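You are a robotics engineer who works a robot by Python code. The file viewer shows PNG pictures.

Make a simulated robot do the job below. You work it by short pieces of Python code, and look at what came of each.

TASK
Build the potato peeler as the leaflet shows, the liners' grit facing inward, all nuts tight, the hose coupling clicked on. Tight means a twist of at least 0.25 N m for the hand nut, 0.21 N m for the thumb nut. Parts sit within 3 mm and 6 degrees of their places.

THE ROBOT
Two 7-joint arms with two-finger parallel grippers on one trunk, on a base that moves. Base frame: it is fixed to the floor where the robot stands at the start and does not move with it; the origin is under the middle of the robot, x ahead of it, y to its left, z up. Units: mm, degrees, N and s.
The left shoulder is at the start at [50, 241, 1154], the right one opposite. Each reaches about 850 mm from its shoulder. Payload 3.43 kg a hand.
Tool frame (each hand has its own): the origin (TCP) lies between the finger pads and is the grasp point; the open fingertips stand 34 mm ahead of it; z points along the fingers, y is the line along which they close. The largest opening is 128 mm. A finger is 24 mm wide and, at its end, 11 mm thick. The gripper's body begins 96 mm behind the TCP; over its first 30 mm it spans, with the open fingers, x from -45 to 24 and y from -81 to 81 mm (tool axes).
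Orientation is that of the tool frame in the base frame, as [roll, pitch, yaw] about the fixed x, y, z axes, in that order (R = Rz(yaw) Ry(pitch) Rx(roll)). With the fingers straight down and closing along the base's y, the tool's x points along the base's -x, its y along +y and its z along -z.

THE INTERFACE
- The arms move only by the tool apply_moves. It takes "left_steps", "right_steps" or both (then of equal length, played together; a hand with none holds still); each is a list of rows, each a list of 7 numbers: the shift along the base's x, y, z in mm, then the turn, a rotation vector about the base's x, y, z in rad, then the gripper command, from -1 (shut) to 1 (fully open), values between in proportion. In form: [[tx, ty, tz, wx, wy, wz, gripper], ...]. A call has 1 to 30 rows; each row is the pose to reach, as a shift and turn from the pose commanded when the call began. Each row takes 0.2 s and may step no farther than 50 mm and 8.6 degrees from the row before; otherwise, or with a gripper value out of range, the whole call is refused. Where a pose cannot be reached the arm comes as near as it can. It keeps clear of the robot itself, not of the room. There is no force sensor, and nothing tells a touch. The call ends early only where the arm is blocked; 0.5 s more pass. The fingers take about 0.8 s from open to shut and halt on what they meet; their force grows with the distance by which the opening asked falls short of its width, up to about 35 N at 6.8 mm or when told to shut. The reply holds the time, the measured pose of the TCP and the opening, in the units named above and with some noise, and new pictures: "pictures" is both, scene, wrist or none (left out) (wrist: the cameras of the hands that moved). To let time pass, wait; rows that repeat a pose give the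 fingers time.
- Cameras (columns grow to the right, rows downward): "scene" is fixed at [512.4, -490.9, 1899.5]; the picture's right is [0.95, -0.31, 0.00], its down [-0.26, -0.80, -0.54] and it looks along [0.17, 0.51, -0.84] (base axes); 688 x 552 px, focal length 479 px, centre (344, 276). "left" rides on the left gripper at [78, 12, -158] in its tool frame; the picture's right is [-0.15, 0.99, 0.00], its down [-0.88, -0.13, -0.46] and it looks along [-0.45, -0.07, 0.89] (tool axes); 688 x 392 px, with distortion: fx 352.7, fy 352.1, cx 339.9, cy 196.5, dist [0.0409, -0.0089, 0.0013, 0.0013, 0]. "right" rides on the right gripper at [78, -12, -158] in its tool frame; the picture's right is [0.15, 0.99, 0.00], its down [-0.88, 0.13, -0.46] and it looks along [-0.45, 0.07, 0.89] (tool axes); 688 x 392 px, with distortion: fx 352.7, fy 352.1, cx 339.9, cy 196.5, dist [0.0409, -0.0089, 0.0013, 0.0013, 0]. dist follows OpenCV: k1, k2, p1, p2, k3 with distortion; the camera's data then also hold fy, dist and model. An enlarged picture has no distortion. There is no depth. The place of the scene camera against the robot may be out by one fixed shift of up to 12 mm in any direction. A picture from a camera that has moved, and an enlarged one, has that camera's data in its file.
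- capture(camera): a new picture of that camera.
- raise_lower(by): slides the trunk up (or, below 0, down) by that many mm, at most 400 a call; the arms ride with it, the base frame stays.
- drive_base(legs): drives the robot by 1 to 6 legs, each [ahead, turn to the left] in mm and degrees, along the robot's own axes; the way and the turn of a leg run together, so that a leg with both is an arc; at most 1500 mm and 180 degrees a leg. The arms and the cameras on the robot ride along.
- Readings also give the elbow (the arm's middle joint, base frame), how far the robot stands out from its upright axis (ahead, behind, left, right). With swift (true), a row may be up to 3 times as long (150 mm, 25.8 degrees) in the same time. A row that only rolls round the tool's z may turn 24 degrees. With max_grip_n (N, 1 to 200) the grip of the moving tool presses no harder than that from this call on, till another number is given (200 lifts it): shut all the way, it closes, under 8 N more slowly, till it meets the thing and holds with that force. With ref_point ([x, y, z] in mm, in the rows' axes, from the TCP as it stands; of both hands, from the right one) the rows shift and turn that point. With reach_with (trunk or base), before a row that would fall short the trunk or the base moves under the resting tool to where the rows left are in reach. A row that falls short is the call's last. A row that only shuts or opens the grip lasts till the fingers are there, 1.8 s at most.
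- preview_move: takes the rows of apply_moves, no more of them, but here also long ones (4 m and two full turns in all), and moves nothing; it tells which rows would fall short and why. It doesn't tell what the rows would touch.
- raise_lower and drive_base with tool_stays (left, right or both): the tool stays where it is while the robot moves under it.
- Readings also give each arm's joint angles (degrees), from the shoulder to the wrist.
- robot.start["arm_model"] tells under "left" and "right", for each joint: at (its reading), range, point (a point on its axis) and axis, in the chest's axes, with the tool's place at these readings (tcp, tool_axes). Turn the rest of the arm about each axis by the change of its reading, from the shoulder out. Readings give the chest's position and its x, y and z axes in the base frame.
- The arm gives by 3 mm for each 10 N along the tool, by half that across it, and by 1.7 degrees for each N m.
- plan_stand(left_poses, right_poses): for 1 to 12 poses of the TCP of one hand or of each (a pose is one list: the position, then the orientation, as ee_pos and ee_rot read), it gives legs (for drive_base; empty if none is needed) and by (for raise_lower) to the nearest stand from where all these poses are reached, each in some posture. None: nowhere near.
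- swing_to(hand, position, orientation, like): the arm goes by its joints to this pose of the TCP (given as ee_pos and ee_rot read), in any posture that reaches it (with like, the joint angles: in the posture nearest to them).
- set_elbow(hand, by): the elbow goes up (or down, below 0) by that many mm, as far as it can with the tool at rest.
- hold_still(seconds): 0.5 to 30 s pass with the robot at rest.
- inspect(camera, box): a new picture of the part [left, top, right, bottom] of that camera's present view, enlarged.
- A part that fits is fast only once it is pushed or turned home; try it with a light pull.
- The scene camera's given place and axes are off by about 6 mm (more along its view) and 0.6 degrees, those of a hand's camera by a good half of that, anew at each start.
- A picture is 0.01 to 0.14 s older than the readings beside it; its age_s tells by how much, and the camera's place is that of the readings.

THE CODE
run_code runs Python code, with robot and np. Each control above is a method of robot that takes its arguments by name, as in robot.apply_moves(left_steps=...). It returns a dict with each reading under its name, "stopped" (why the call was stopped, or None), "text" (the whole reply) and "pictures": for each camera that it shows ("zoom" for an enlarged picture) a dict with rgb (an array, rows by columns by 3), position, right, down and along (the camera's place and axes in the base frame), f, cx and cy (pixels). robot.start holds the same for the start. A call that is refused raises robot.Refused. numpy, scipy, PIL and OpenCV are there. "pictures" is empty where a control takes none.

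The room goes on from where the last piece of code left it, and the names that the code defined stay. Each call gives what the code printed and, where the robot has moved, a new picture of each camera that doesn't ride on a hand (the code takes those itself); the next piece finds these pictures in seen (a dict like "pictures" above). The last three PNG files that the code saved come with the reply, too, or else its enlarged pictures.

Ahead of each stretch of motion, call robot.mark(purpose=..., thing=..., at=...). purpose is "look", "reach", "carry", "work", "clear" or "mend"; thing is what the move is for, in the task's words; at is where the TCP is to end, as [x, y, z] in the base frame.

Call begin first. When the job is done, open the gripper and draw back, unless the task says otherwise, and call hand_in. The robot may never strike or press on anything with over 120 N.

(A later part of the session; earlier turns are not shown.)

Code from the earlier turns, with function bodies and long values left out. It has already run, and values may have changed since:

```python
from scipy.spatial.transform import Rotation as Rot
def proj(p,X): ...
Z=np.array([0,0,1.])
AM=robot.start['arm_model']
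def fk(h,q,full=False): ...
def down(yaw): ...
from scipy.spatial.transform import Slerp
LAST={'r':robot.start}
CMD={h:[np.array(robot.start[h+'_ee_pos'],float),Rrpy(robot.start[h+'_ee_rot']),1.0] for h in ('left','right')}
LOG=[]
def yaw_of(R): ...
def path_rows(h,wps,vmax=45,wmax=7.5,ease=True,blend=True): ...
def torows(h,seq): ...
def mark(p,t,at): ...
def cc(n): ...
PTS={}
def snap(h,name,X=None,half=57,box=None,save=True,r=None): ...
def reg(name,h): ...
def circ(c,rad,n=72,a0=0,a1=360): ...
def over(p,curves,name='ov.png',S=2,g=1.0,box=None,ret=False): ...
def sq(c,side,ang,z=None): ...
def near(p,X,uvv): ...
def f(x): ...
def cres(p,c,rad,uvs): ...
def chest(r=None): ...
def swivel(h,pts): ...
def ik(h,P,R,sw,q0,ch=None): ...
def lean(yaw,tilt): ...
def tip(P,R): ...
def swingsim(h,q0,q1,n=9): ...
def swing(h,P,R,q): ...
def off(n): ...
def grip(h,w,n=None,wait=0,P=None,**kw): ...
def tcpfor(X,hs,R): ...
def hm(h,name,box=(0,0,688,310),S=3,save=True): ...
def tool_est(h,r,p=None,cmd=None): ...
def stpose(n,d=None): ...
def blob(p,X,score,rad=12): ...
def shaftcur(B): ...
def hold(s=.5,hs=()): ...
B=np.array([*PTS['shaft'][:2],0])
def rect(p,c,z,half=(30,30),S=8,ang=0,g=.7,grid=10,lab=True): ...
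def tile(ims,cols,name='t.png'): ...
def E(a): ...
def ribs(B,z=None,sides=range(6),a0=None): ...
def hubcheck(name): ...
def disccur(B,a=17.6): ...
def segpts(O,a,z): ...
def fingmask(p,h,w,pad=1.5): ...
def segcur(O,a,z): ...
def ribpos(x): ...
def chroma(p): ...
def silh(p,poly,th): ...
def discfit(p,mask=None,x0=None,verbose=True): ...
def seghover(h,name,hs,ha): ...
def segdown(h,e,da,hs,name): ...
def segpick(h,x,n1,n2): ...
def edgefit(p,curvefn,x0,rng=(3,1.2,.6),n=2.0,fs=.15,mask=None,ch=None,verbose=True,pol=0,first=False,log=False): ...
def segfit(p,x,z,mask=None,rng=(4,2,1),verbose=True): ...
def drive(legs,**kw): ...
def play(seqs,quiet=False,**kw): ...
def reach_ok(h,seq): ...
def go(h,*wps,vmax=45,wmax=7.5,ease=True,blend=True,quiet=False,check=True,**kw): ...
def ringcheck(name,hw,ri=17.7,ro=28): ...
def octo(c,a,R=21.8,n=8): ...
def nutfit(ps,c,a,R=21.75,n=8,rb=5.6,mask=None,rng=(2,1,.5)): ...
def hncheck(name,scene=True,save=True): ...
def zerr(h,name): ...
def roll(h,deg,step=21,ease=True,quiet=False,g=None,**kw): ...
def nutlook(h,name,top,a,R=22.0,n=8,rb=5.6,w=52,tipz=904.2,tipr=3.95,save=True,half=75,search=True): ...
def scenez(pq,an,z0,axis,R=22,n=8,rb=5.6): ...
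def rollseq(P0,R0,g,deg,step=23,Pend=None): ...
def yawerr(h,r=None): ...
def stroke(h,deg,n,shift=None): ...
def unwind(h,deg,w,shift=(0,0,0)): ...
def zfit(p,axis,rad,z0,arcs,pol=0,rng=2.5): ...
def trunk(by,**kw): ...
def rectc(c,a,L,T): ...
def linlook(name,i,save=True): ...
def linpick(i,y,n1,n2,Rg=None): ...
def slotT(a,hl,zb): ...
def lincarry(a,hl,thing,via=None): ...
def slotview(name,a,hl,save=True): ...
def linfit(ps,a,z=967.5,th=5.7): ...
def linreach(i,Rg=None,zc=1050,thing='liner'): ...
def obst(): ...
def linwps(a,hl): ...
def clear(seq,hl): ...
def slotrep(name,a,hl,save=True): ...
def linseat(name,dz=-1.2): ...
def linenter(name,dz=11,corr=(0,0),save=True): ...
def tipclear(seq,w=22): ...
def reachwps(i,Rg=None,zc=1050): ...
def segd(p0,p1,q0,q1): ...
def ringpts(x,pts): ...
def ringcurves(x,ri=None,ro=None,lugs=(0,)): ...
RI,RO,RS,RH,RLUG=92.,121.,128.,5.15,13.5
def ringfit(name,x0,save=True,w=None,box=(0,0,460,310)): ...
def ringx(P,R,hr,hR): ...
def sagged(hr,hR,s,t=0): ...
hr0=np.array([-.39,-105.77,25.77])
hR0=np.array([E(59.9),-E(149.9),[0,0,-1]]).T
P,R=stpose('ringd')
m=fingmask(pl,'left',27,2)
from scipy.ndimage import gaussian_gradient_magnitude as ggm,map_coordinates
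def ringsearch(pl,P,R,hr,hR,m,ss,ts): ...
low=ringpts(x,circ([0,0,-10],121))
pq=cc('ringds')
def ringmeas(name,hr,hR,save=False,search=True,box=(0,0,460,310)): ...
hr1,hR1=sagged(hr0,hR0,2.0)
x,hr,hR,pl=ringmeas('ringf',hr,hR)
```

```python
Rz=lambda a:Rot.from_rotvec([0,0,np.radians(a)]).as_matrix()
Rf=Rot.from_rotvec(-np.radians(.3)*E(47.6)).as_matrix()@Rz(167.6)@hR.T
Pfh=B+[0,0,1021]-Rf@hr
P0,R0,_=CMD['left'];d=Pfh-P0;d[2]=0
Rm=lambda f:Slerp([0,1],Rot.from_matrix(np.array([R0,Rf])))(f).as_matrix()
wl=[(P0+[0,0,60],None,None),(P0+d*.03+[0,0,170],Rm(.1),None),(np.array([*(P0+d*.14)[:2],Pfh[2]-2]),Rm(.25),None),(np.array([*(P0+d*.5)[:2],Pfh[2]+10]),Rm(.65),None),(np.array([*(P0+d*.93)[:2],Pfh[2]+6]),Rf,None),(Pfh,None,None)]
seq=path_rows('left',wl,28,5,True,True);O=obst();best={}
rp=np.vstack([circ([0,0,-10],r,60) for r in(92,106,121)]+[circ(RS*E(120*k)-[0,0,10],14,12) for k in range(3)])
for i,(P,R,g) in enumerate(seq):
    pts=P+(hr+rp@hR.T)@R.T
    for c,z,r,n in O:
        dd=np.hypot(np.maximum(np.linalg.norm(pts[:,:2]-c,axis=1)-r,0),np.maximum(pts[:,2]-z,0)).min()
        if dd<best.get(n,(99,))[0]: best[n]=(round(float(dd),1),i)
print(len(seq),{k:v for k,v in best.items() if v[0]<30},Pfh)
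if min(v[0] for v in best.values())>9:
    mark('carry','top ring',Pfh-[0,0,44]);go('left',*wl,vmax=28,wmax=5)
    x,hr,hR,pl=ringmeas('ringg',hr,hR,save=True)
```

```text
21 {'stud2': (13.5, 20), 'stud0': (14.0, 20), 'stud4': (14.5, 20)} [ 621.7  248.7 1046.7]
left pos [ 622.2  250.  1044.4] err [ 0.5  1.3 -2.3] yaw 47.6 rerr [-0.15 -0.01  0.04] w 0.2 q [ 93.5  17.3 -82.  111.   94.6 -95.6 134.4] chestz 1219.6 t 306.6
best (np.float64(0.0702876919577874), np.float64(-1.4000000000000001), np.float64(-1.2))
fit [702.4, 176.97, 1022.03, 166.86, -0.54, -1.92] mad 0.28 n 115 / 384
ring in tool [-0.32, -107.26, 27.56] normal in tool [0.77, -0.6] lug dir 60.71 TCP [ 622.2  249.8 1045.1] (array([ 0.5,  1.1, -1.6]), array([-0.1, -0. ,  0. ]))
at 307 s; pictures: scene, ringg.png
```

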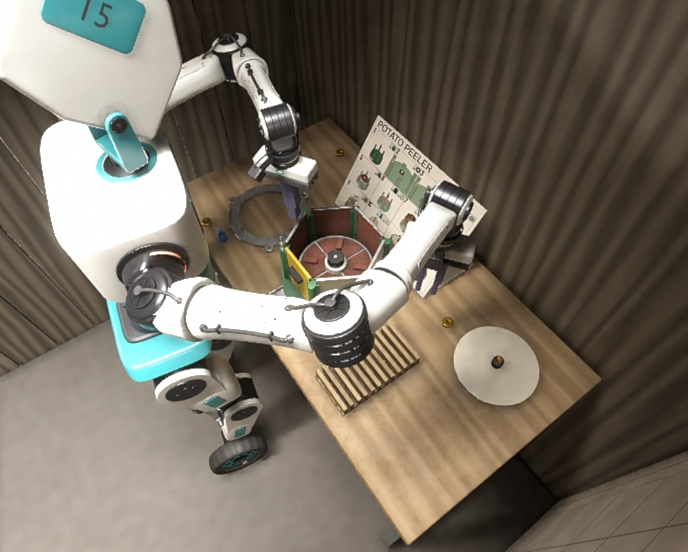

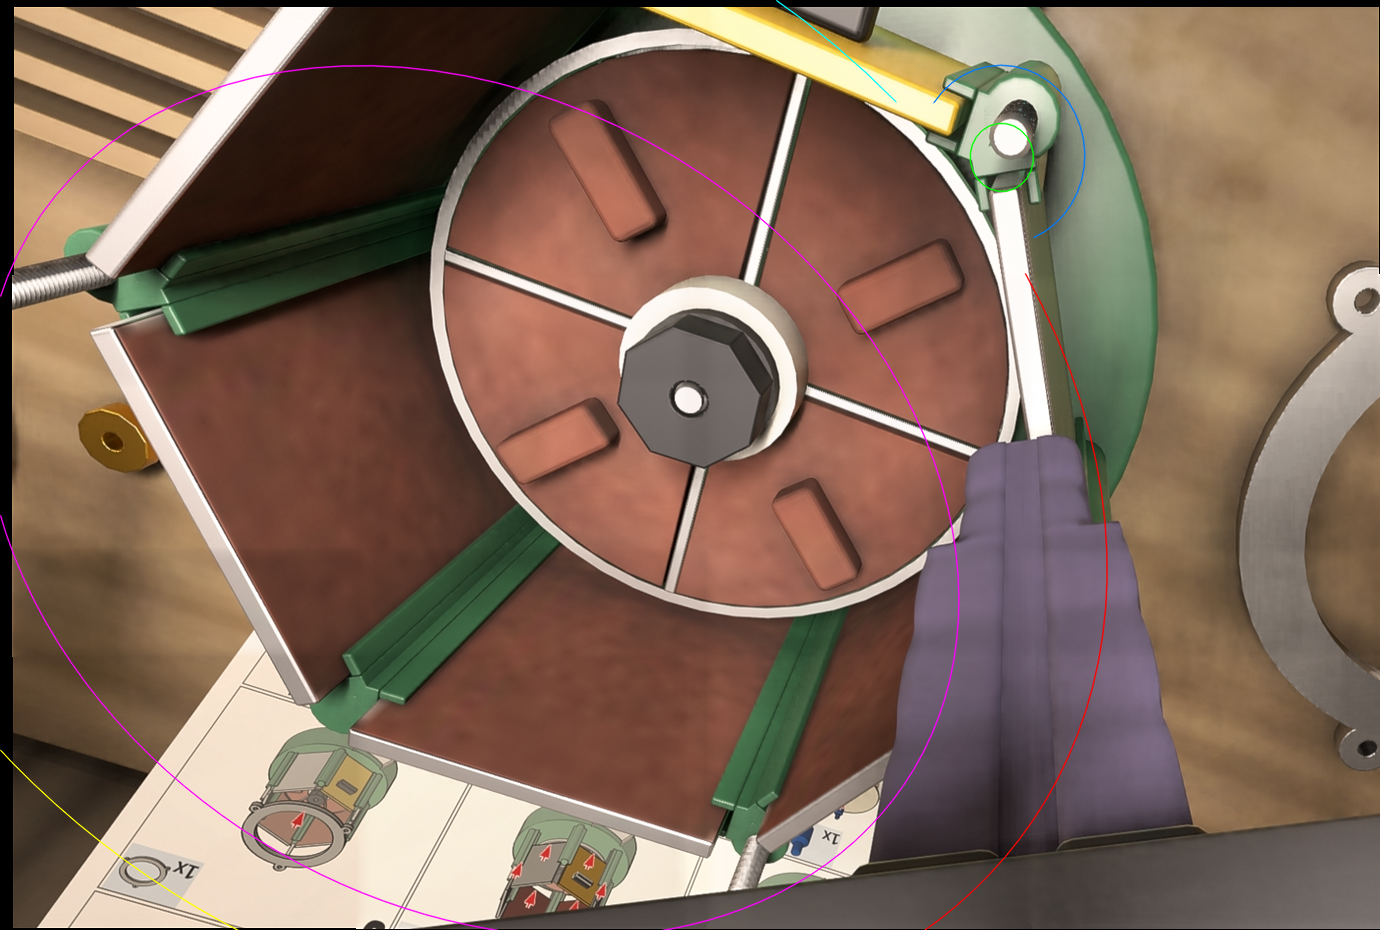

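```python
pq=snap('scene','ringfell',np.array([540,470,775.]),half=75,save=False)
x=edgefit(pq,lambda x:ringcurves([x[0],x[1],768,x[2],0,0],lugs=(0,1,2)),[581,488,137.5],rng=(12,6,3,1.5),n=3)
over(pq,ringcurves([x[0],x[1],768,x[2],0,0],lugs=(0,1,2))+[PTS['blue'][None],PTS['nut1'][None]],S=2,name='ringfell.png')
for t,c,r in LOG[-3:]: print(t,r['left_ee_pos'],r['left_width'])
print(LAST['r']['text'])
```

```text
fit [581.01, 483.31, 137.34] mad 0.31 n 435 / 480
297.8 [547.3, 588.6, 793.8] 27.0
299.9 [549.7, 589.5, 811.0] 27.0
306.6 [622.2, 250.0, 1044.4] 0.2
t: 306.6
left_ee_pos: [622.2, 250.0, 1044.4]
left_ee_rot: [-177.6, 0.1, -132.4]
left_width: 0.2
left_joint angles: [93.5, 17.3, -82.0, 111.0, 94.6, -95.6, 134.4]
left_elbow: [578.1, 551.6, 1240.0]
right_ee_pos: [837.9, -40.1, 1054.9]
right_ee_rot: [180.0, 0.0, 54.1]
right_width: 21.7
right_joint angles: [114.6, 44.2, -115.9, 80.5, -71.5, 85.2, -15.3]
right_elbow: [591.7, -210.3, 1305.8]
left joints allow a turn about the tool's z of: [300.0, -40.0]
trunk travel left (down, up): [-393.0, 8.0]
robot x, y, heading: [267.9, 197.3, 7.3]
stands out: [598.0, 280.0, 369.0, 515.0]
chest position: [270.6, 195.9, 1219.6]
chest axes: [[0.992, 0.1261, 0.0], [-0.1261, 0.992, 0.0], [0.0, 0.0, 1.0]]
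at 307 s; pictures: ringfell.png
```

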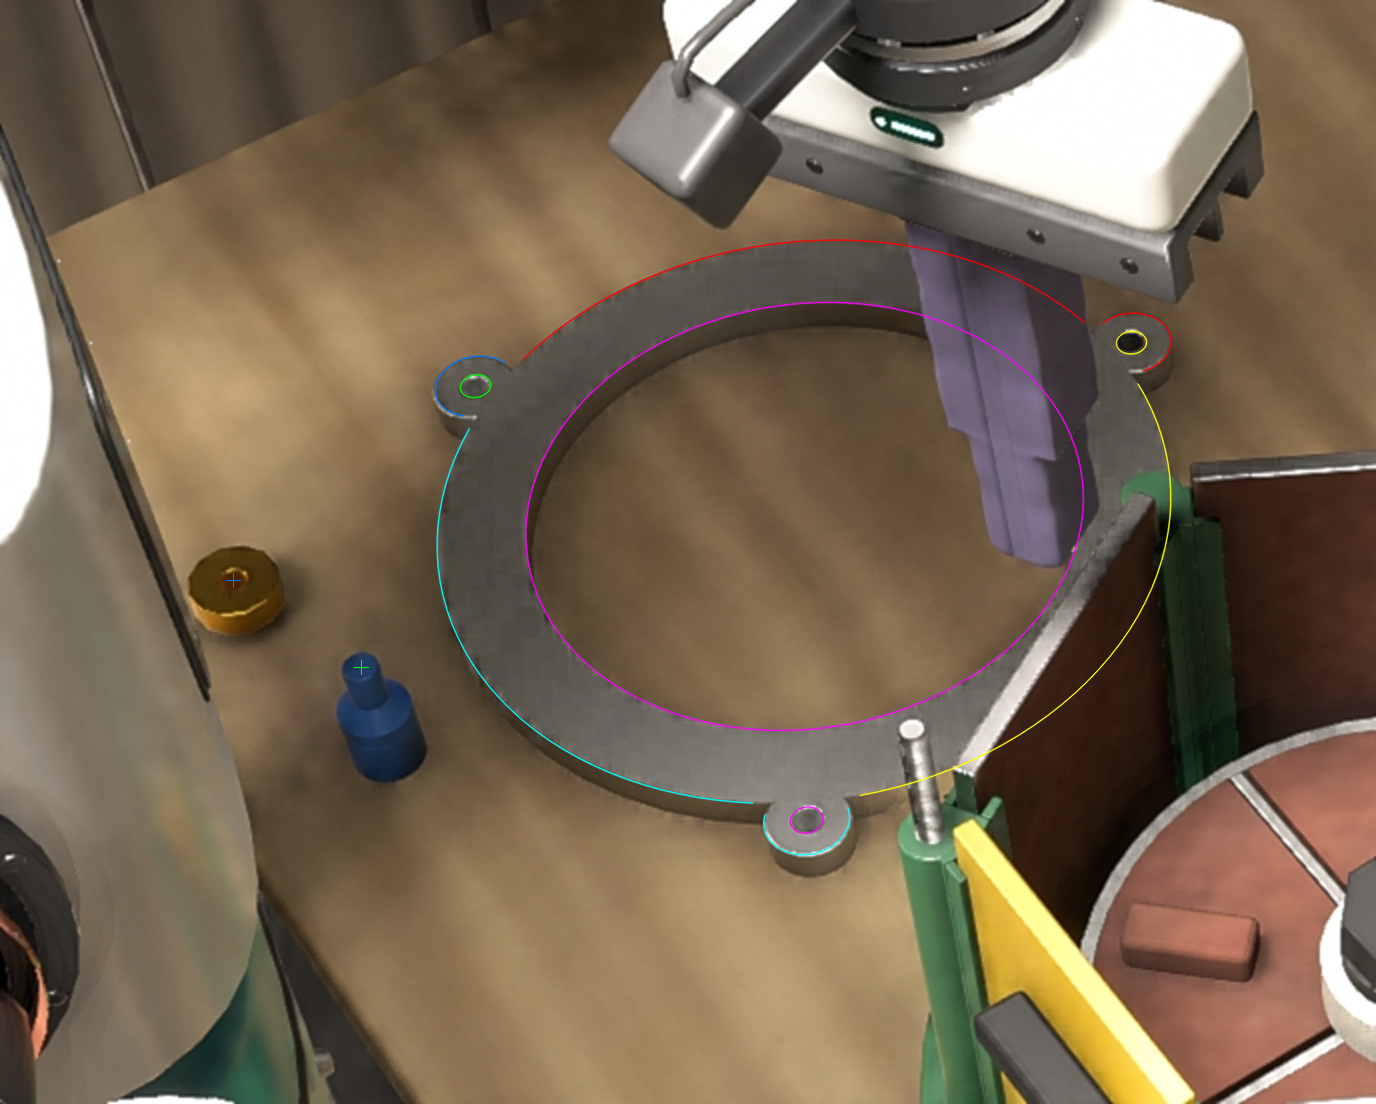

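```python
Cr=np.array([581,483.3,0]);ar=137.35
def rpy(R): return Rot.from_matrix(R).as_euler('xyz',degrees=True).tolist()
def pose6(P,R): return [float(v) for v in P]+rpy(R)
print(AM['right']['range'],AM['left']['range'])
qr=np.array(LAST['r']['right_joint angles']);ql=np.array(LAST['r']['left_joint angles'])
cp,cR=chest()
for hd in (7.3,12,17,22):
  for cz in (1220,1170):
    ch=(np.array([*cp[:2],cz]),Rz(hd));out=[]
    for th in (-72.65,):
        for nm,C,z,dth in(('pick',Cr,793,0),('lift',Cr,1045,0),('place',B,1002,30.25)):
            P=C+106.3*E(th+dth)+[0,0,z]
            for sw in (95,110):
                q,e,s=ik('right',P,down(th+dth+90),sw,qr,ch);out.append('%s sw%d e%.0f %s'%(nm,s,e,np.round(q).astype(int).tolist()))
    print(hd,cz);print('\n'.join(out))
Lp=[pose6(Cr+106.3*E(107.35)+[0,0,793],down(17.35)),pose6(Cr+106.3*E(107.35)+[0,0,1045],down(17.35)),pose6(B+106.3*E(137.6)+[0,0,1002],down(47.6))]
Rp=[pose6(Cr+106.3*E(-72.65)+[0,0,793],down(17.35)),pose6(Cr+106.3*E(-72.65)+[0,0,1045],down(17.35)),pose6(B+106.3*E(-42.4)+[0,0,1002],down(47.6))]
print(robot.plan_stand(left_poses=Lp,right_poses=Rp)['text'])
```

```text
[[-66.0, 170.0], [-23.0, 147.0], [-147.0, 147.0], [2.0, 144.0], [-164.0, 164.0], [-115.0, 115.0], [-172.0, 172.0]] [[-66.0, 170.0], [-23.0, 147.0], [-147.0, 147.0], [2.0, 144.0], [-164.0, 164.0], [-115.0, 115.0], [-172.0, 172.0]]
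7.3 1220
pick sw95 e0 [74, -16, -110, 67, -98, 70, -103]
pick sw109 e0 [82, -19, -120, 67, -86, 61, -102]
lift sw95 e0 [99, -12, -88, 79, -82, 92, -100]
lift sw109 e0 [108, -12, -97, 79, -70, 83, -102]
place sw95 e0 [96, 34, -95, 92, -85, 88, -162]
place sw109 e0 [108, 31, -113, 92, -74, 77, -164]
7.3 1170
pick sw94 e0 [80, -14, -106, 73, -96, 74, -101]
pick sw110 e0 [88, -17, -116, 73, -84, 65, -101]
lift sw95 e0 [103, -12, -83, 76, -78, 97, -101]
lift sw109 e0 [113, -12, -93, 76, -67, 88, -104]
place sw95 e0 [102, 34, -94, 91, -80, 92, -163]
place sw110 e0 [114, 31, -111, 91, -70, 82, -166]
12 1220
pick sw95 e0 [75, -10, -110, 73, -100, 70, -98]
pick sw109 e0 [83, -14, -120, 73, -88, 61, -97]
lift sw95 e0 [99, -6, -88, 84, -81, 92, -96]
lift sw109 e0 [109, -7, -98, 84, -70, 82, -98]
place sw94 e0 [97, 41, -96, 98, -85, 88, -160]
place sw109 e0 [111, 38, -115, 98, -75, 76, -162]
12 1170
pick sw95 e0 [80, -8, -106, 78, -97, 74, -96]
pick sw109 e0 [89, -12, -116, 78, -86, 65, -96]
lift sw95 e0 [103, -7, -84, 81, -78, 97, -97]
lift sw109 e0 [113, -6, -94, 81, -66, 87, -100]
place sw94 e0 [103, 41, -95, 96, -80, 92, -160]
place sw109 e0 [117, 38, -114, 96, -70, 81, -163]
17 1220
pick sw94 e0 [75, -4, -109, 78, -101, 70, -94]
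pick sw109 e0 [84, -8, -120, 78, -90, 60, -92]
lift sw95 e0 [99, 0, -88, 89, -81, 92, -91]
lift sw110 e0 [109, -1, -99, 89, -70, 81, -94]
place sw95 e0 [98, 49, -98, 103, -85, 88, -157]
place sw109 e0 [115, 46, -119, 103, -76, 76, -159]
17 1170
pick sw95 e0 [80, -2, -105, 84, -98, 74, -92]
pick sw109 e0 [90, -6, -116, 84, -87, 64, -91]
lift sw94 e0 [103, 0, -84, 86, -77, 96, -92]
lift sw110 e0 [113, 0, -95, 86, -66, 87, -96]
place sw94 e0 [105, 49, -97, 102, -80, 92, -158]
place sw109 e0 [121, 45, -119, 102, -70, 81, -161]
22 1220
pick sw95 e0 [76, 2, -109, 84, -103, 70, -89]
pick sw109 e0 [85, -2, -120, 84, -93, 60, -88]
lift sw95 e0 [99, 6, -89, 94, -81, 92, -87]
lift sw110 e0 [110, 5, -100, 94, -71, 81, -90]
place sw94 e0 [100, 58, -100, 108, -85, 87, -155]
place sw109 e0 [120, 53, -125, 108, -76, 75, -157]
22 1170
pick sw95 e0 [81, 4, -105, 89, -99, 74, -88]
pick sw110 e0 [90, 0, -116, 89, -89, 64, -87]
lift sw95 e0 [104, 6, -85, 91, -76, 96, -88]
lift sw110 e0 [114, 6, -96, 91, -66, 86, -92]
place sw94 e0 [108, 57, -101, 107, -79, 92, -156]
place sw109 e0 [127, 52, -125, 107, -70, 80, -159]
legs: [[0.0, -63.4], [-167.7, 0.0], [0.0, 63.4]]
by: 0.0
at 307 s; pictures: scene
```

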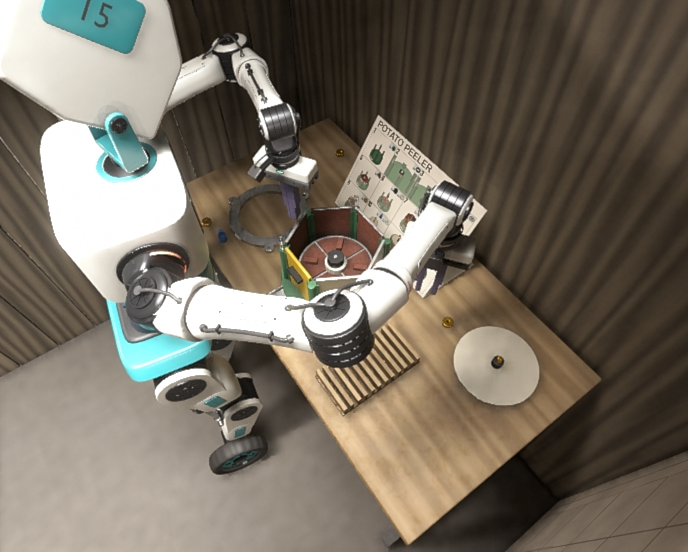

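```python
P,R=stpose('ringg')
pq=snap('scene','handL',P+[0,0,110],half=57,save=False)
def boxc(P,R,x0,x1,y,z): return np.array([P+R@np.array([a_,b_,z]) for a_,b_ in[(x0,-y),(x1,-y),(x1,y),(x0,y),(x0,-y)]])
over(pq,[boxc(P,R,-24,24,66,-96),boxc(P,R,-24,24,66,-150),boxc(P,R,-45,24,81,-126)],S=2,name='handL.png')
```

```text
at 307 s; pictures: handL.png
```

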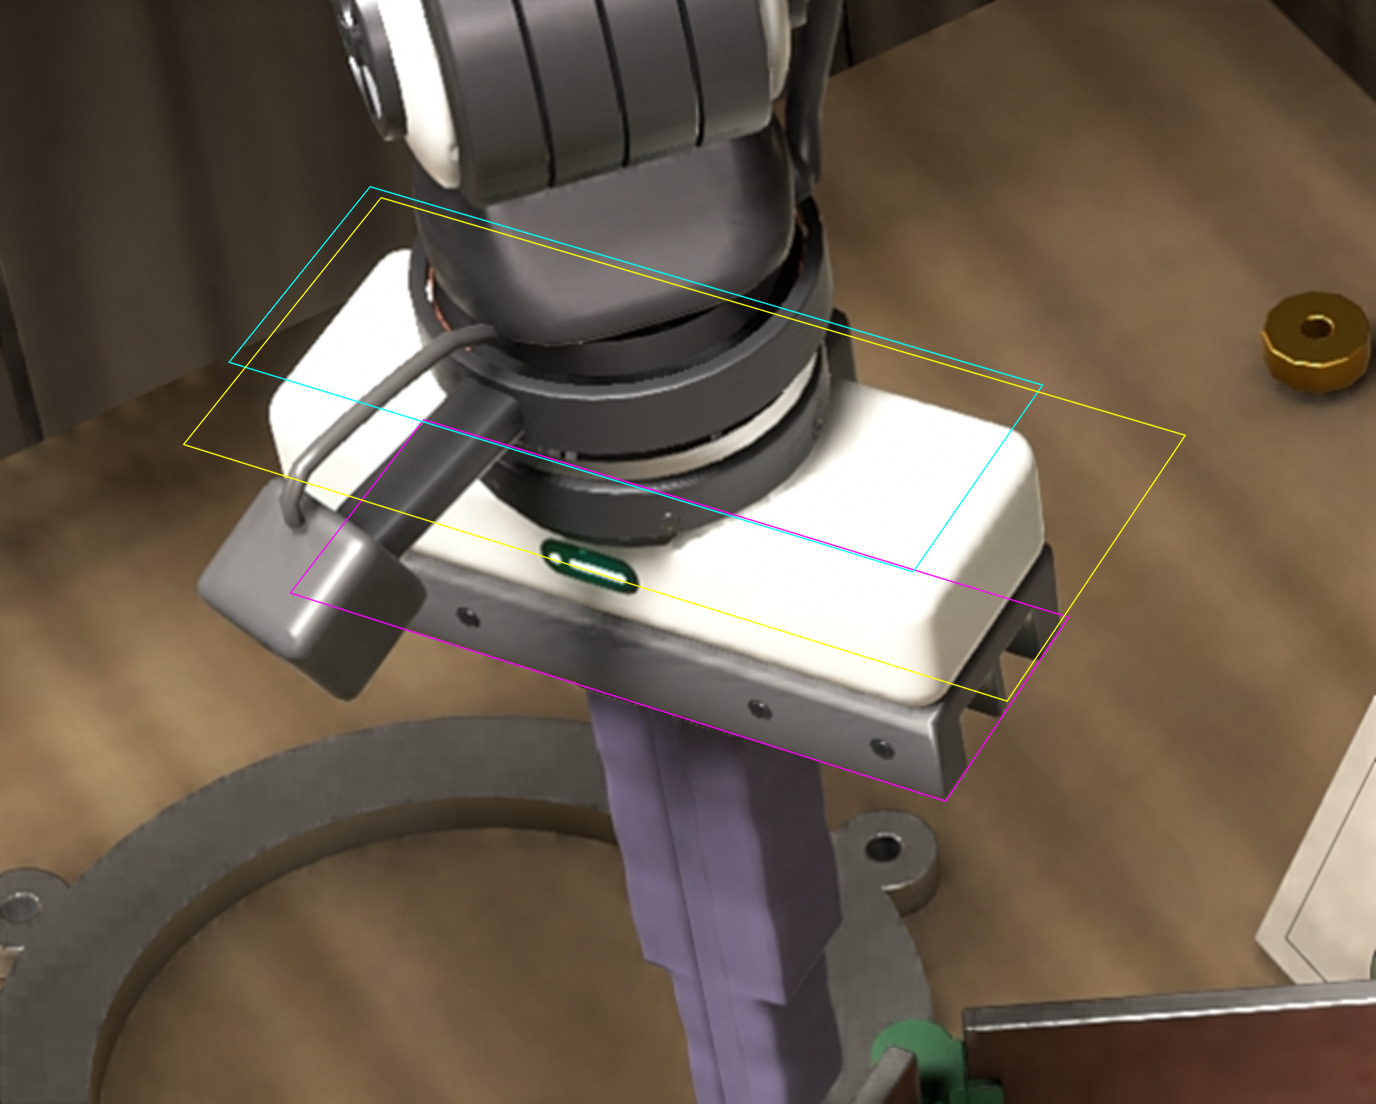

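```python
PgL=Cr+106.3*E(ar-30)+[0,0,793];PgR=Cr+106.3*E(ar-210)+[0,0,793]
mark('mend','top ring',PgL)
r=drive([[0,10.3]])
print(CMD['left'][0],yaw_of(CMD['left'][1]),CMD['right'][0],yaw_of(CMD['right'][1]))
```

```text
t: 307.9
left_ee_pos: [605.5, 311.4, 1045.5]
left_ee_rot: [-177.6, 0.0, -122.0]
left_width: 0.2
left_joint angles: [93.4, 17.4, -82.0, 111.0, 94.6, -95.6, 134.3]
left_elbow: [507.0, 602.6, 1240.3]
right_ee_pos: [868.5, 66.5, 1055.2]
right_ee_rot: [179.9, 0.0, 64.3]
right_width: 21.7
right_joint angles: [114.6, 44.2, -115.9, 80.5, -71.5, 85.2, -15.3]
right_elbow: [660.6, -147.4, 1309.2]
trunk travel left (down, up): [-391.0, 10.0]
robot x, y, heading: [271.5, 193.6, 17.4]
stands out: [598.0, 280.0, 369.0, 516.0]
chest position: [270.6, 195.5, 1219.6]
chest axes: [[0.9532, 0.3023, 0.0001], [-0.3023, 0.9532, 0.0004], [0.0, -0.0004, 1.0]]
robot uv [315.9 107.8]
[ 606.   311.8 1045. ] 57.93212138310226 [ 869.1   66.4 1054.7] -115.64209277679004
at 308 s; pictures: scene
```

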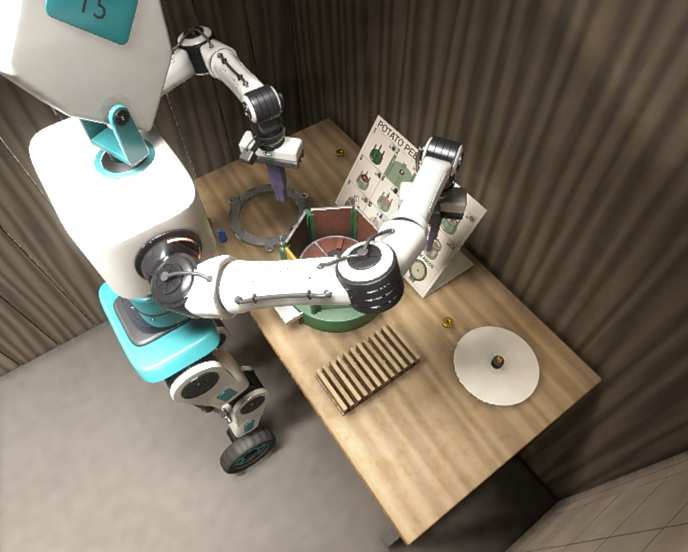

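```python
def pad2(sl,sr,lead=0):
    sr=[tuple(CMD['right'])]*lead+list(sr);n=max(len(sl),len(sr))
    return list(sl)+[sl[-1]]*(n-len(sl)),sr+[sr[-1]]*(n-len(sr))
def prev2(sl,sr):
    k=int(np.ceil(len(sl)/30));sl=sl[::-1][::k][::-1];sr=sr[::-1][::k][::-1]
    r=robot.preview_move(left_steps=torows('left',sl),right_steps=torows('right',sr));return r['text']
yg=ar-120
P0l=CMD['left'][0];P0r=CMD['right'][0]
wl=[(P0l*.6+PgL*.4+[0,0,60],down(42),45),(PgL*.9+P0l*.1+[0,0,90],down(yg+5),45),(PgL+[0,0,45],down(yg),45)]
dR=PgR-P0r;dR[2]=0
wr=[(P0r+dR*.4,-62,45),(P0r+dR*.8-[0,0,8],-10,45),(np.array([*(P0r+dR*.99)[:2],985]),yg,45),(PgR+[0,0,84],None,45)]
sl=path_rows('left',wl,42,7.5);sr=path_rows('right',wr,45,8);print(len(sl),len(sr),tipclear(sr,45),tipclear(sl,45))
sl,sr=pad2(sl,sr)
print(min(np.linalg.norm((a_[0]-b_[0])[:2]) for a_,b_ in zip(sl,sr)))
print(prev2(sl,sr))
# whole carry
def two(C,z,ang):
    return (C+106.3*E(ang-30)+[0,0,z],down(ang-120),-1.),(C+106.3*E(ang-210)+[0,0,z],down(ang-120),-1.)
ks=[two(Cr,z,ar) for z in(793,850,920,980,1045)]+[two(Cr*(1-f)+B*f,1050,ar+f*30.25) for f in(.25,.5,.75,1)]+[two(B,1002,167.6)]
print(prev2(sl[1::2]+[k[0] for k in ks],sr[1::2]+[k[1] for k in ks]))
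q=np.array(LAST['r']['left_joint angles'])
for k in ks:
    q,e,s=ik('left',k[0][0],k[0][1],-swivel('left',fk('left',np.array(LAST['r']['left_joint angles']),True)[2])*-1,q);print(np.round(q),round(e,1),round(s))
```

```text
10 21 {} {}
212.6
every row is in reach
every row is in reach
[ 50.  60. -77. 109.  64. -76.  50.] 0.0 87
[ 58.  63. -78. 115.  70. -81.  52.] 0.0 87
[ 71.  66. -80. 119.  79. -87.  53.] 0.0 87
[ 83.  67. -83. 121.  88. -92.  54.] 0.0 87
[ 98.  66. -87. 119.  98. -97.  54.] 0.0 87
[ 96.  53. -84. 121.  99. -98.  77.] 0.0 87
[ 95.  37. -82. 119.  98. -98.  98.] 0.0 87
[ 94.  20. -82. 111.  97. -98. 114.] 0.0 87
[ 94.   4. -82.  99.  95. -98. 125.] 0.0 87
[ 90.   4. -86. 100.  90. -94. 126.] 0.0 87
at 308 s; pictures: scene
```

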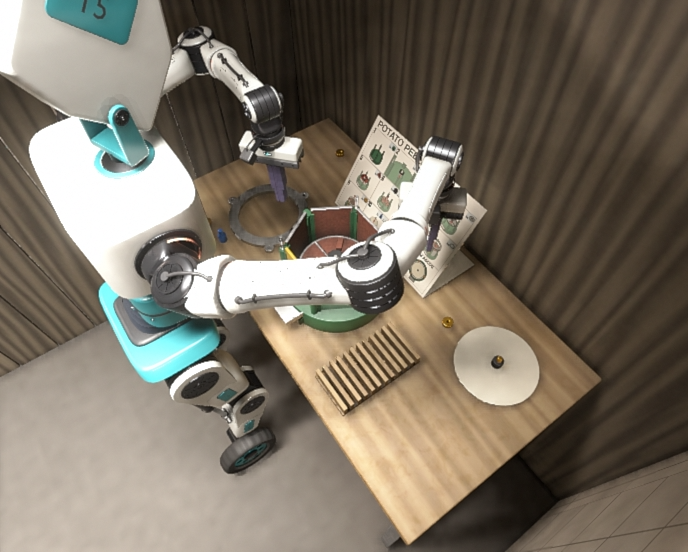

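```python
mark('mend','top ring',PgL)
play({'left':sl,'right':sr})
def ringfith(h,name,x0,save=True,rng=(3,1.5,.8),lugs=(0,1,2)):
    box=(0,0,460,310) if h=='left' else (228,0,688,310)
    pl=hm(h,name,box,3,save=False);m=fingmask(pl,h,LAST['r'][h+'_width'],2)
    x=edgefit(pl,lambda x:ringcurves(x,lugs=lugs),x0,rng=rng,n=3,mask=m)
    P,R=stpose(name);Rr=Rot.from_rotvec(np.radians([x[4],x[5],0])).as_matrix()@Rz(x[3])
    hr=R.T@(x[:3]-P);hR=R.T@Rr
    print(h,'ring in tool',np.round(hr,2).tolist(),'normal in tool',np.round(np.degrees(hR[:2,2]),2).tolist(),'lug dir %.2f'%np.degrees(np.arctan2(hR[1,0],hR[0,0])),'TCP',P,off(name))
    if save: over(pl,ringcurves(x,lugs=lugs),S=1,name=name+'.png')
    return x,hr,hR,pl
x0=np.array([581,483.3,768,ar,0,0])
xl,hrl,hRl,pl=ringfith('left','ring2La',x0)
xr,hrr,hRr,pr=ringfith('right','ring2Ra',x0)
```

```text
left pos [548.7 587.5 837.4] err [-0.6  2.7 -0.6] yaw 17.4 rerr [-0.   -0.    0.05] w 44.8 q [ 71.   62.6 -95.5 113.3  72.6 -73.3  53.5] chestz 1219.9 t 312.5
right pos [611.6 382.3 875.9] err [-1.1  0.5 -1.1] yaw 17.5 rerr [-0.32  0.01  0.15] w 44.7 q [  90.6   -3.  -110.5   86.6  -88.1   69.7  -90.8] chestz 1219.9 t 312.5
fit [580.86, 483.14, 768.34, 137.62, -0.03, -0.02] mad 0.07 n 273 / 480
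left ring in tool [1.12, -108.57, 69.8] normal in tool [0.1, 0.05] lug dir 59.80 TCP [549.5 587.1 838.2] (array([0.2, 2.3, 0.2]), array([-0. ,  0.1,  0.1]))
fit [580.58, 483.02, 768.73, 137.57, 0.03, 0.13] mad 0.09 n 329 / 480
right ring in tool [-0.29, 106.21, 106.93] normal in tool [-0.05, -0.31] lug dir 59.96 TCP [612.3 382.1 876.1] (array([-0.4,  0.3, -0.9]), array([-0.2, -0. ,  0.2]))
at 312 s; pictures: scene, ring2La.png, ring2Ra.png
```

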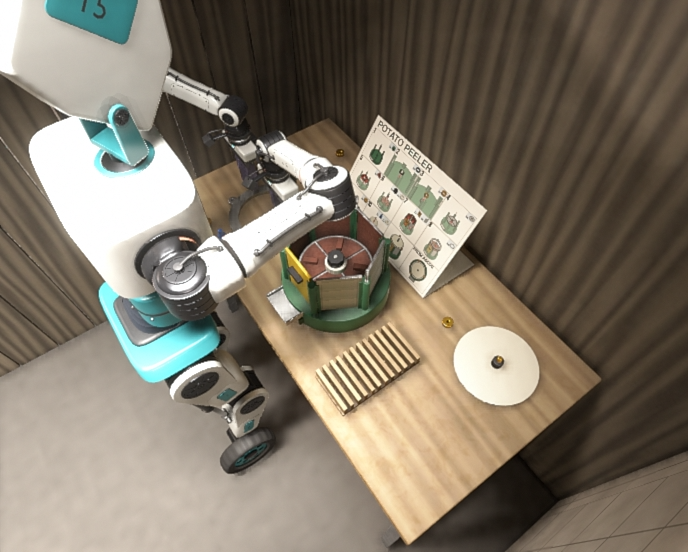

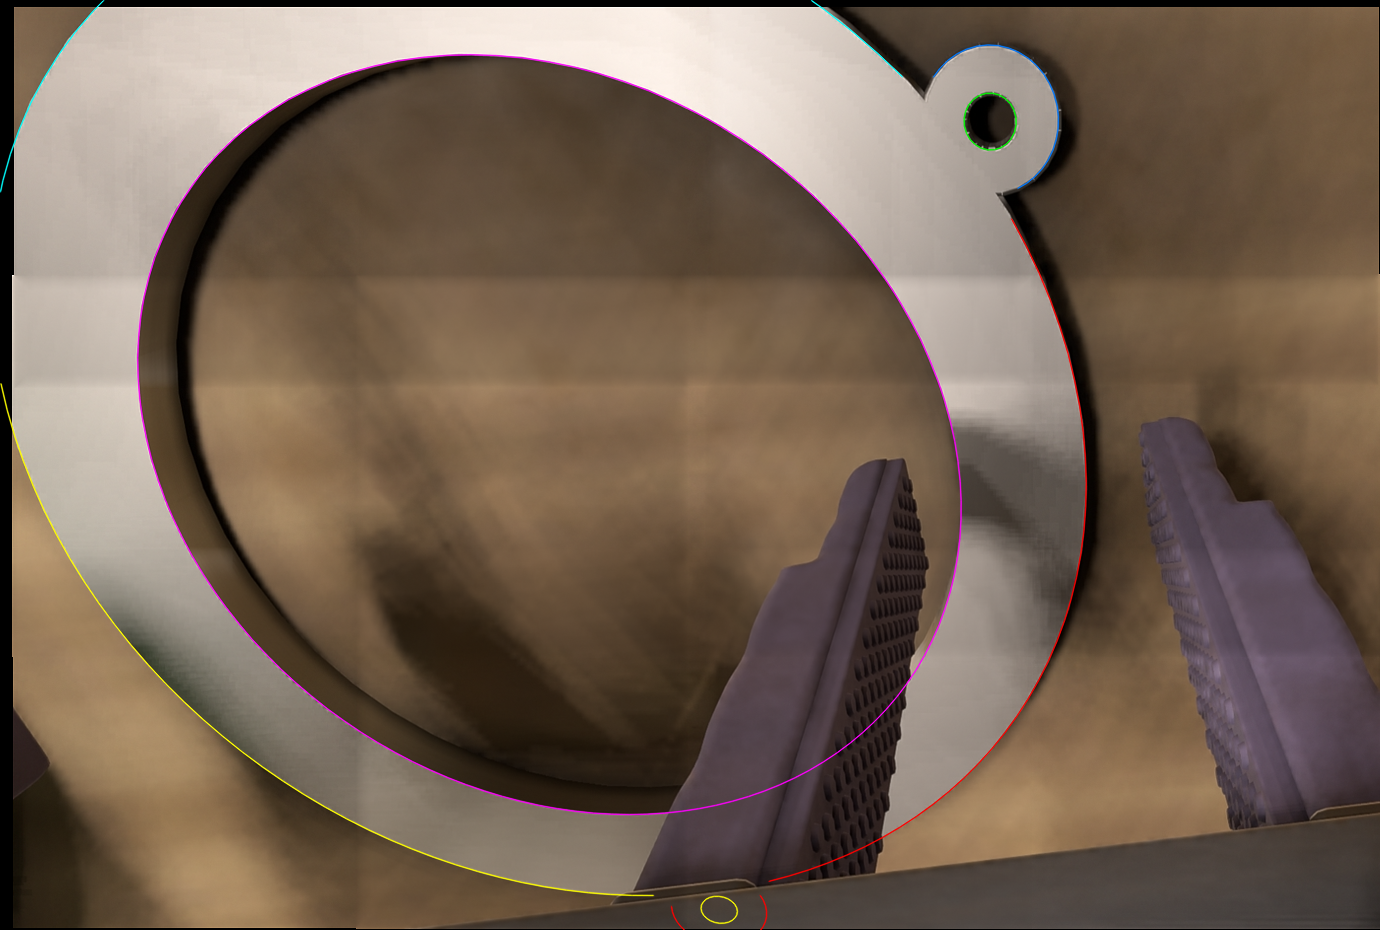

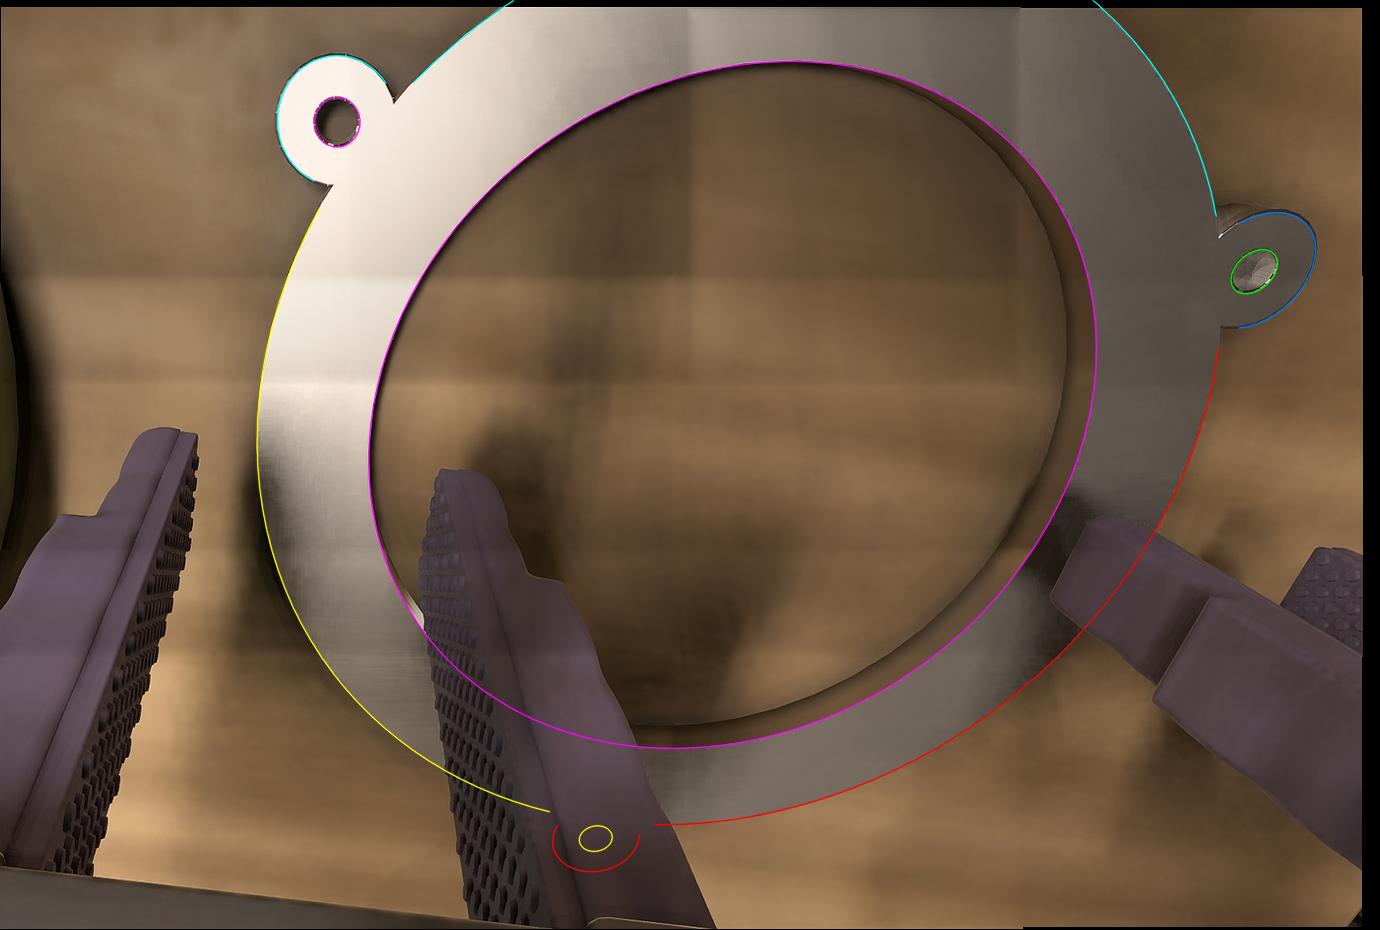

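```python
def corr(h,hr,want,k=1.):
    return CMD[h][0]+k*(CMD[h][1]@(hr-np.array(want)))
TL=corr('left',hrl,[0,-106.1,26.2])+[0,.6,0];TR=corr('right',hrr,[0,106.1,26.2])
sl=path_rows('left',[(TL+[0,0,20],17.6,None),(TL,None,None)],14);sr=path_rows('right',[(TR+[0,0,30],17.5,None),(TR,None,None)],22)
print(len(sl),len(sr));sl,sr=pad2(sl,sr);print(prev2(sl,sr))
play({'left':sl,'right':sr})
xl,hrl,hRl,pl=ringfith('left','ring2Lb',xl,save=False)
xr,hrr,hRr,pr=ringfith('right','ring2Rb',xr)
```

```text
5 5
every row is in reach
left pos [549.2 584.4 794.7] err [0.2 1.7 0.3] yaw 17.4 rerr [ 0.   0.  -0.2] w 44.8 q [ 66.3  59.9 -97.2 109.1  68.6 -68.5  54. ] chestz 1219.2 t 314.5
right pos [612.8 381.4 797.6] err [-0.1 -0.6  1.3] yaw 17.5 rerr [-0.22  0.04  0.  ] w 44.7 q [  82.7   -6.1 -117.2   79.2  -92.7   62.9  -92.2] chestz 1219.2 t 314.5
fit [581.34, 482.85, 767.98, 137.67, -0.03, -0.01] mad 0.06 n 187 / 480
left ring in tool [-0.35, -106.59, 26.22] normal in tool [0.1, 0.07] lug dir 59.80 TCP [549.1 584.4 794.3] (array([ 0.1,  1.7, -0.1]), array([ 0. ,  0.1, -0.1]))
fit [580.74, 482.69, 769.38, 137.61, 0.04, 0.07] mad 0.08 n 203 / 480
right ring in tool [0.56, 105.87, 27.73] normal in tool [-0.01, -0.22] lug dir 59.88 TCP [613.1 382.  797.4] (array([ 0.2, -0.1,  1.1]), array([-0.2, -0. , -0. ]))
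at 315 s; pictures: scene, ring2Rb.png
```

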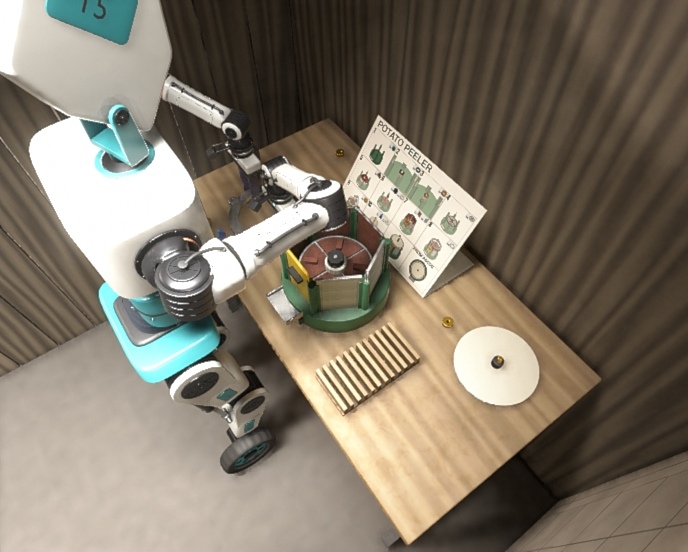

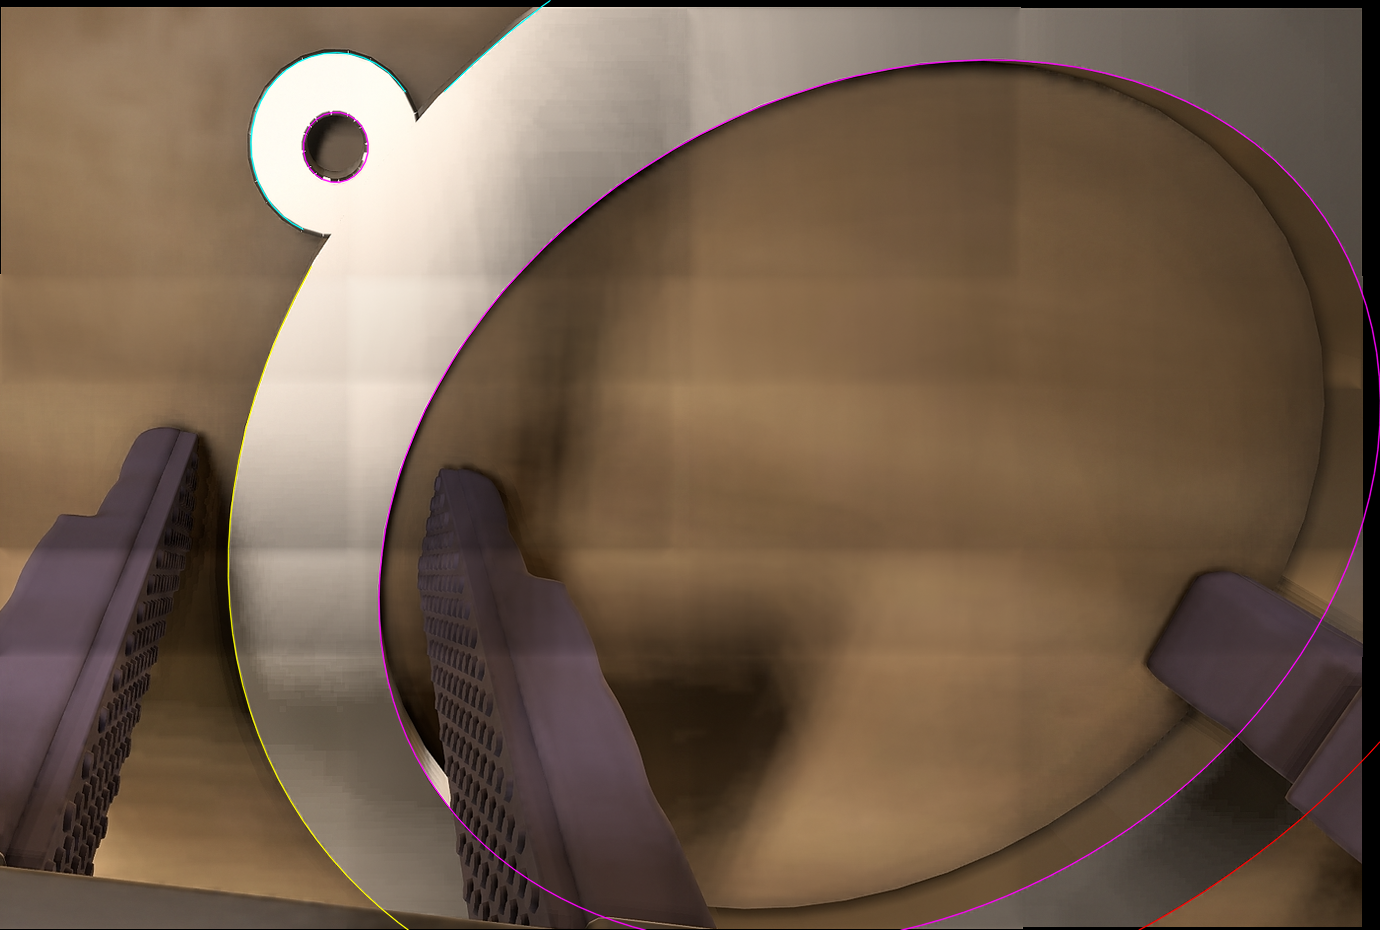

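```python
TL=corr('left',hrl,[0,-106.1,24.8]);TR=corr('right',hrr,[0,106.1,24.8])
Rl,Rr_=CMD['left'][1],CMD['right'][1];g=CMD['left'][2]
play({'left':[(TL,Rl,g),(TL,Rl,-1.)],'right':[(TR,Rr_,g),(TR,Rr_,-1.)]},max_grip_n=200)
xl,hrl,hRl,pl=ringfith('left','ring2Lc',xl,save=False)
xr,hrr,hRr,pr=ringfith('right','ring2Rc',xr)
```

```text
left pos [550.3 584.1 793.8] err [0.9 1.8 0.8] yaw 17.4 rerr [ 0.   0.  -0.2] w 26.8 q [ 66.2  59.6 -97.2 108.9  68.5 -68.4  54. ] chestz 1219.2 t 315.6
right pos [612.7 381.9 794.6] err [0.2 0.3 1.3] yaw 17.5 rerr [-0. -0.  0.] w 27.1 q [  82.3   -6.1 -117.4   79.2  -93.    62.5  -92. ] chestz 1219.2 t 315.6
fit [581.21, 482.91, 767.8, 137.57, -0.04, -0.04] mad 0.07 n 158 / 480
left ring in tool [0.95, -105.78, 25.84] normal in tool [0.06, 0.03] lug dir 59.87 TCP [550.4 584.1 793.6] (array([1. , 1.8, 0.6]), array([-0. ,  0. , -0.2]))
fit [581.0, 483.04, 769.65, 137.54, 0.07, -0.01] mad 0.08 n 163 / 480
right ring in tool [-0.96, 105.55, 24.97] normal in tool [0.07, -0.07] lug dir 59.92 TCP [611.8 382.1 794.6] (array([-0.7,  0.4,  1.3]), array([-0.,  0., -0.]))
at 316 s; pictures: scene, ring2Rc.png
```

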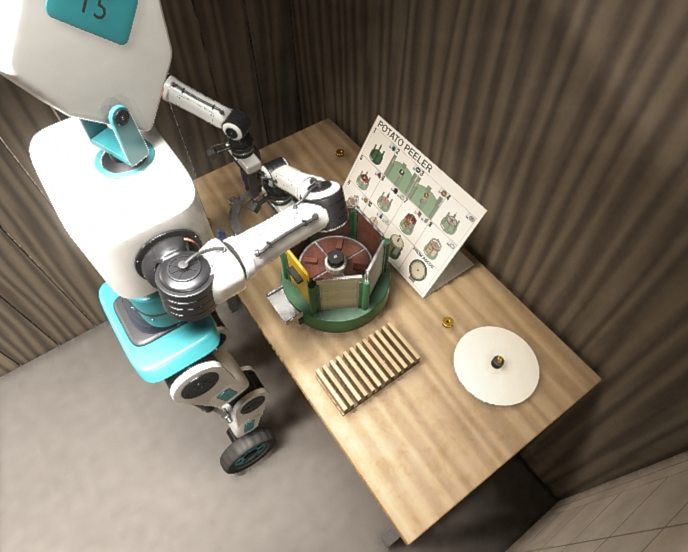

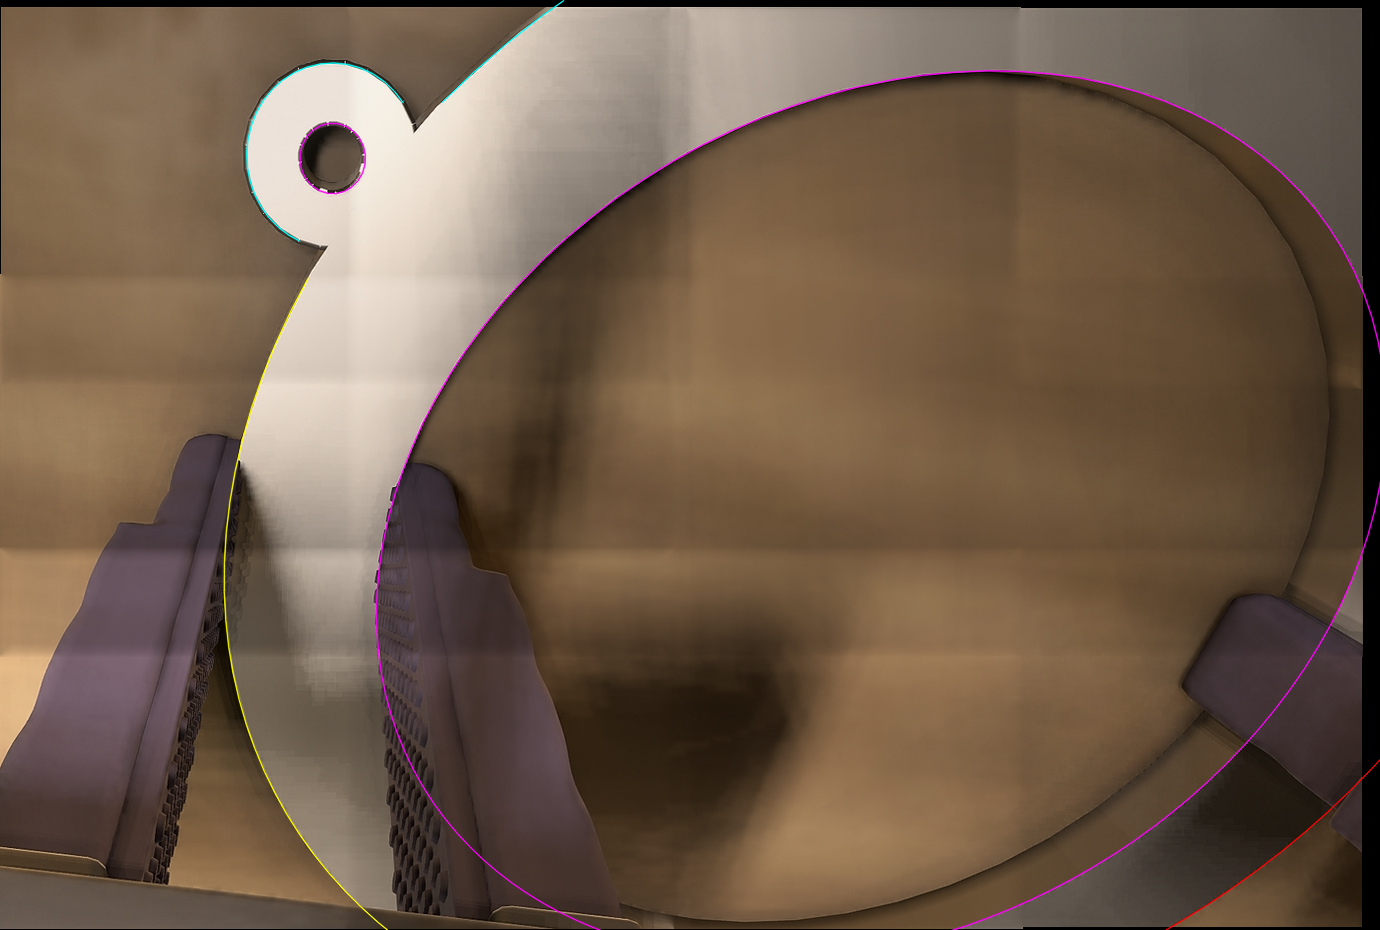

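```python
RC=[np.array([581.1,483.0,768.]),Rz(137.55),-1.]
ATT={h:(RC[1].T@(CMD[h][0]-RC[0]),RC[1].T@CMD[h][1]) for h in('left','right')}
def ringseq(wps,vmax=28,wmax=4,**k):
    CMD['ring']=RC;s=path_rows('ring',[(P,None if a_ is None else (Rz(a_) if np.isscalar(a_) else a_),None) for P,a_ in wps],vmax,wmax,**k);del CMD['ring'];return s
def ringgo(wps,vmax=28,wmax=4,seq=None,**k):
    s=seq or ringseq(wps,vmax,wmax,**k)
    S_={h:[(P+R@ATT[h][0],R@ATT[h][1],-1.) for P,R,g in s] for h in ATT}
    t=prev2(S_['left'],S_['right'])
    if 'every row is in reach' not in t: raise RuntimeError(t)
    r=play(S_);RC[0],RC[1]=s[-1][0].copy(),s[-1][1];return r
mark('carry','top ring',B+106.3*E(137.6)+[0,0,1002])
P0=RC[0].copy()
ringgo(None,seq=[(P0+[0,0,z],RC[1],-1.) for z in(2,7,16,29,44,56,62)])
xl,hrl,hRl,pl=ringfith('left','ring2Ld',xl+[0,0,61,0,0,0],save=False)
xr,hrr,hRr,pr=ringfith('right','ring2Rd',xr+[0,0,61,0,0,0])
```

```text
left pos [550.6 582.9 855. ] err [1.2 0.6 0. ] yaw 17.8 rerr [-0.13  0.06  0.2 ] w 26.8 q [ 71.3  63.2 -93.  115.3  73.8 -76.   54.3] chestz 1219.1 t 317.4
right pos [609.9 380.9 854.2] err [-2.6 -0.7 -1.1] yaw 17.7 rerr [-0.13  0.07  0.2 ] w 27.1 q [  89.    -3.7 -112.8   85.5  -89.1   67.4  -90.9] chestz 1219.1 t 317.4
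fit [581.71, 481.58, 828.76, 137.83, -0.22, 0.06] mad 0.07 n 159 / 480
left ring in tool [0.94, -105.78, 25.8] normal in tool [0.02, 0.04] lug dir 59.87 TCP [550.5 582.7 854.3] (array([ 1.1,  0.4, -0.7]), array([-0.2,  0.1,  0.1]))
fit [580.19, 481.79, 830.02, 137.78, 0.55, -0.01] mad 0.12 n 153 / 480
right ring in tool [-1.04, 105.53, 24.41] normal in tool [0.3, -0.63] lug dir 59.92 TCP [611.3 381.  854.6] (array([-1.1, -0.6, -0.7]), array([-0.1,  0.1,  0.2]))
at 317 s; pictures: scene, ring2Rd.png
```

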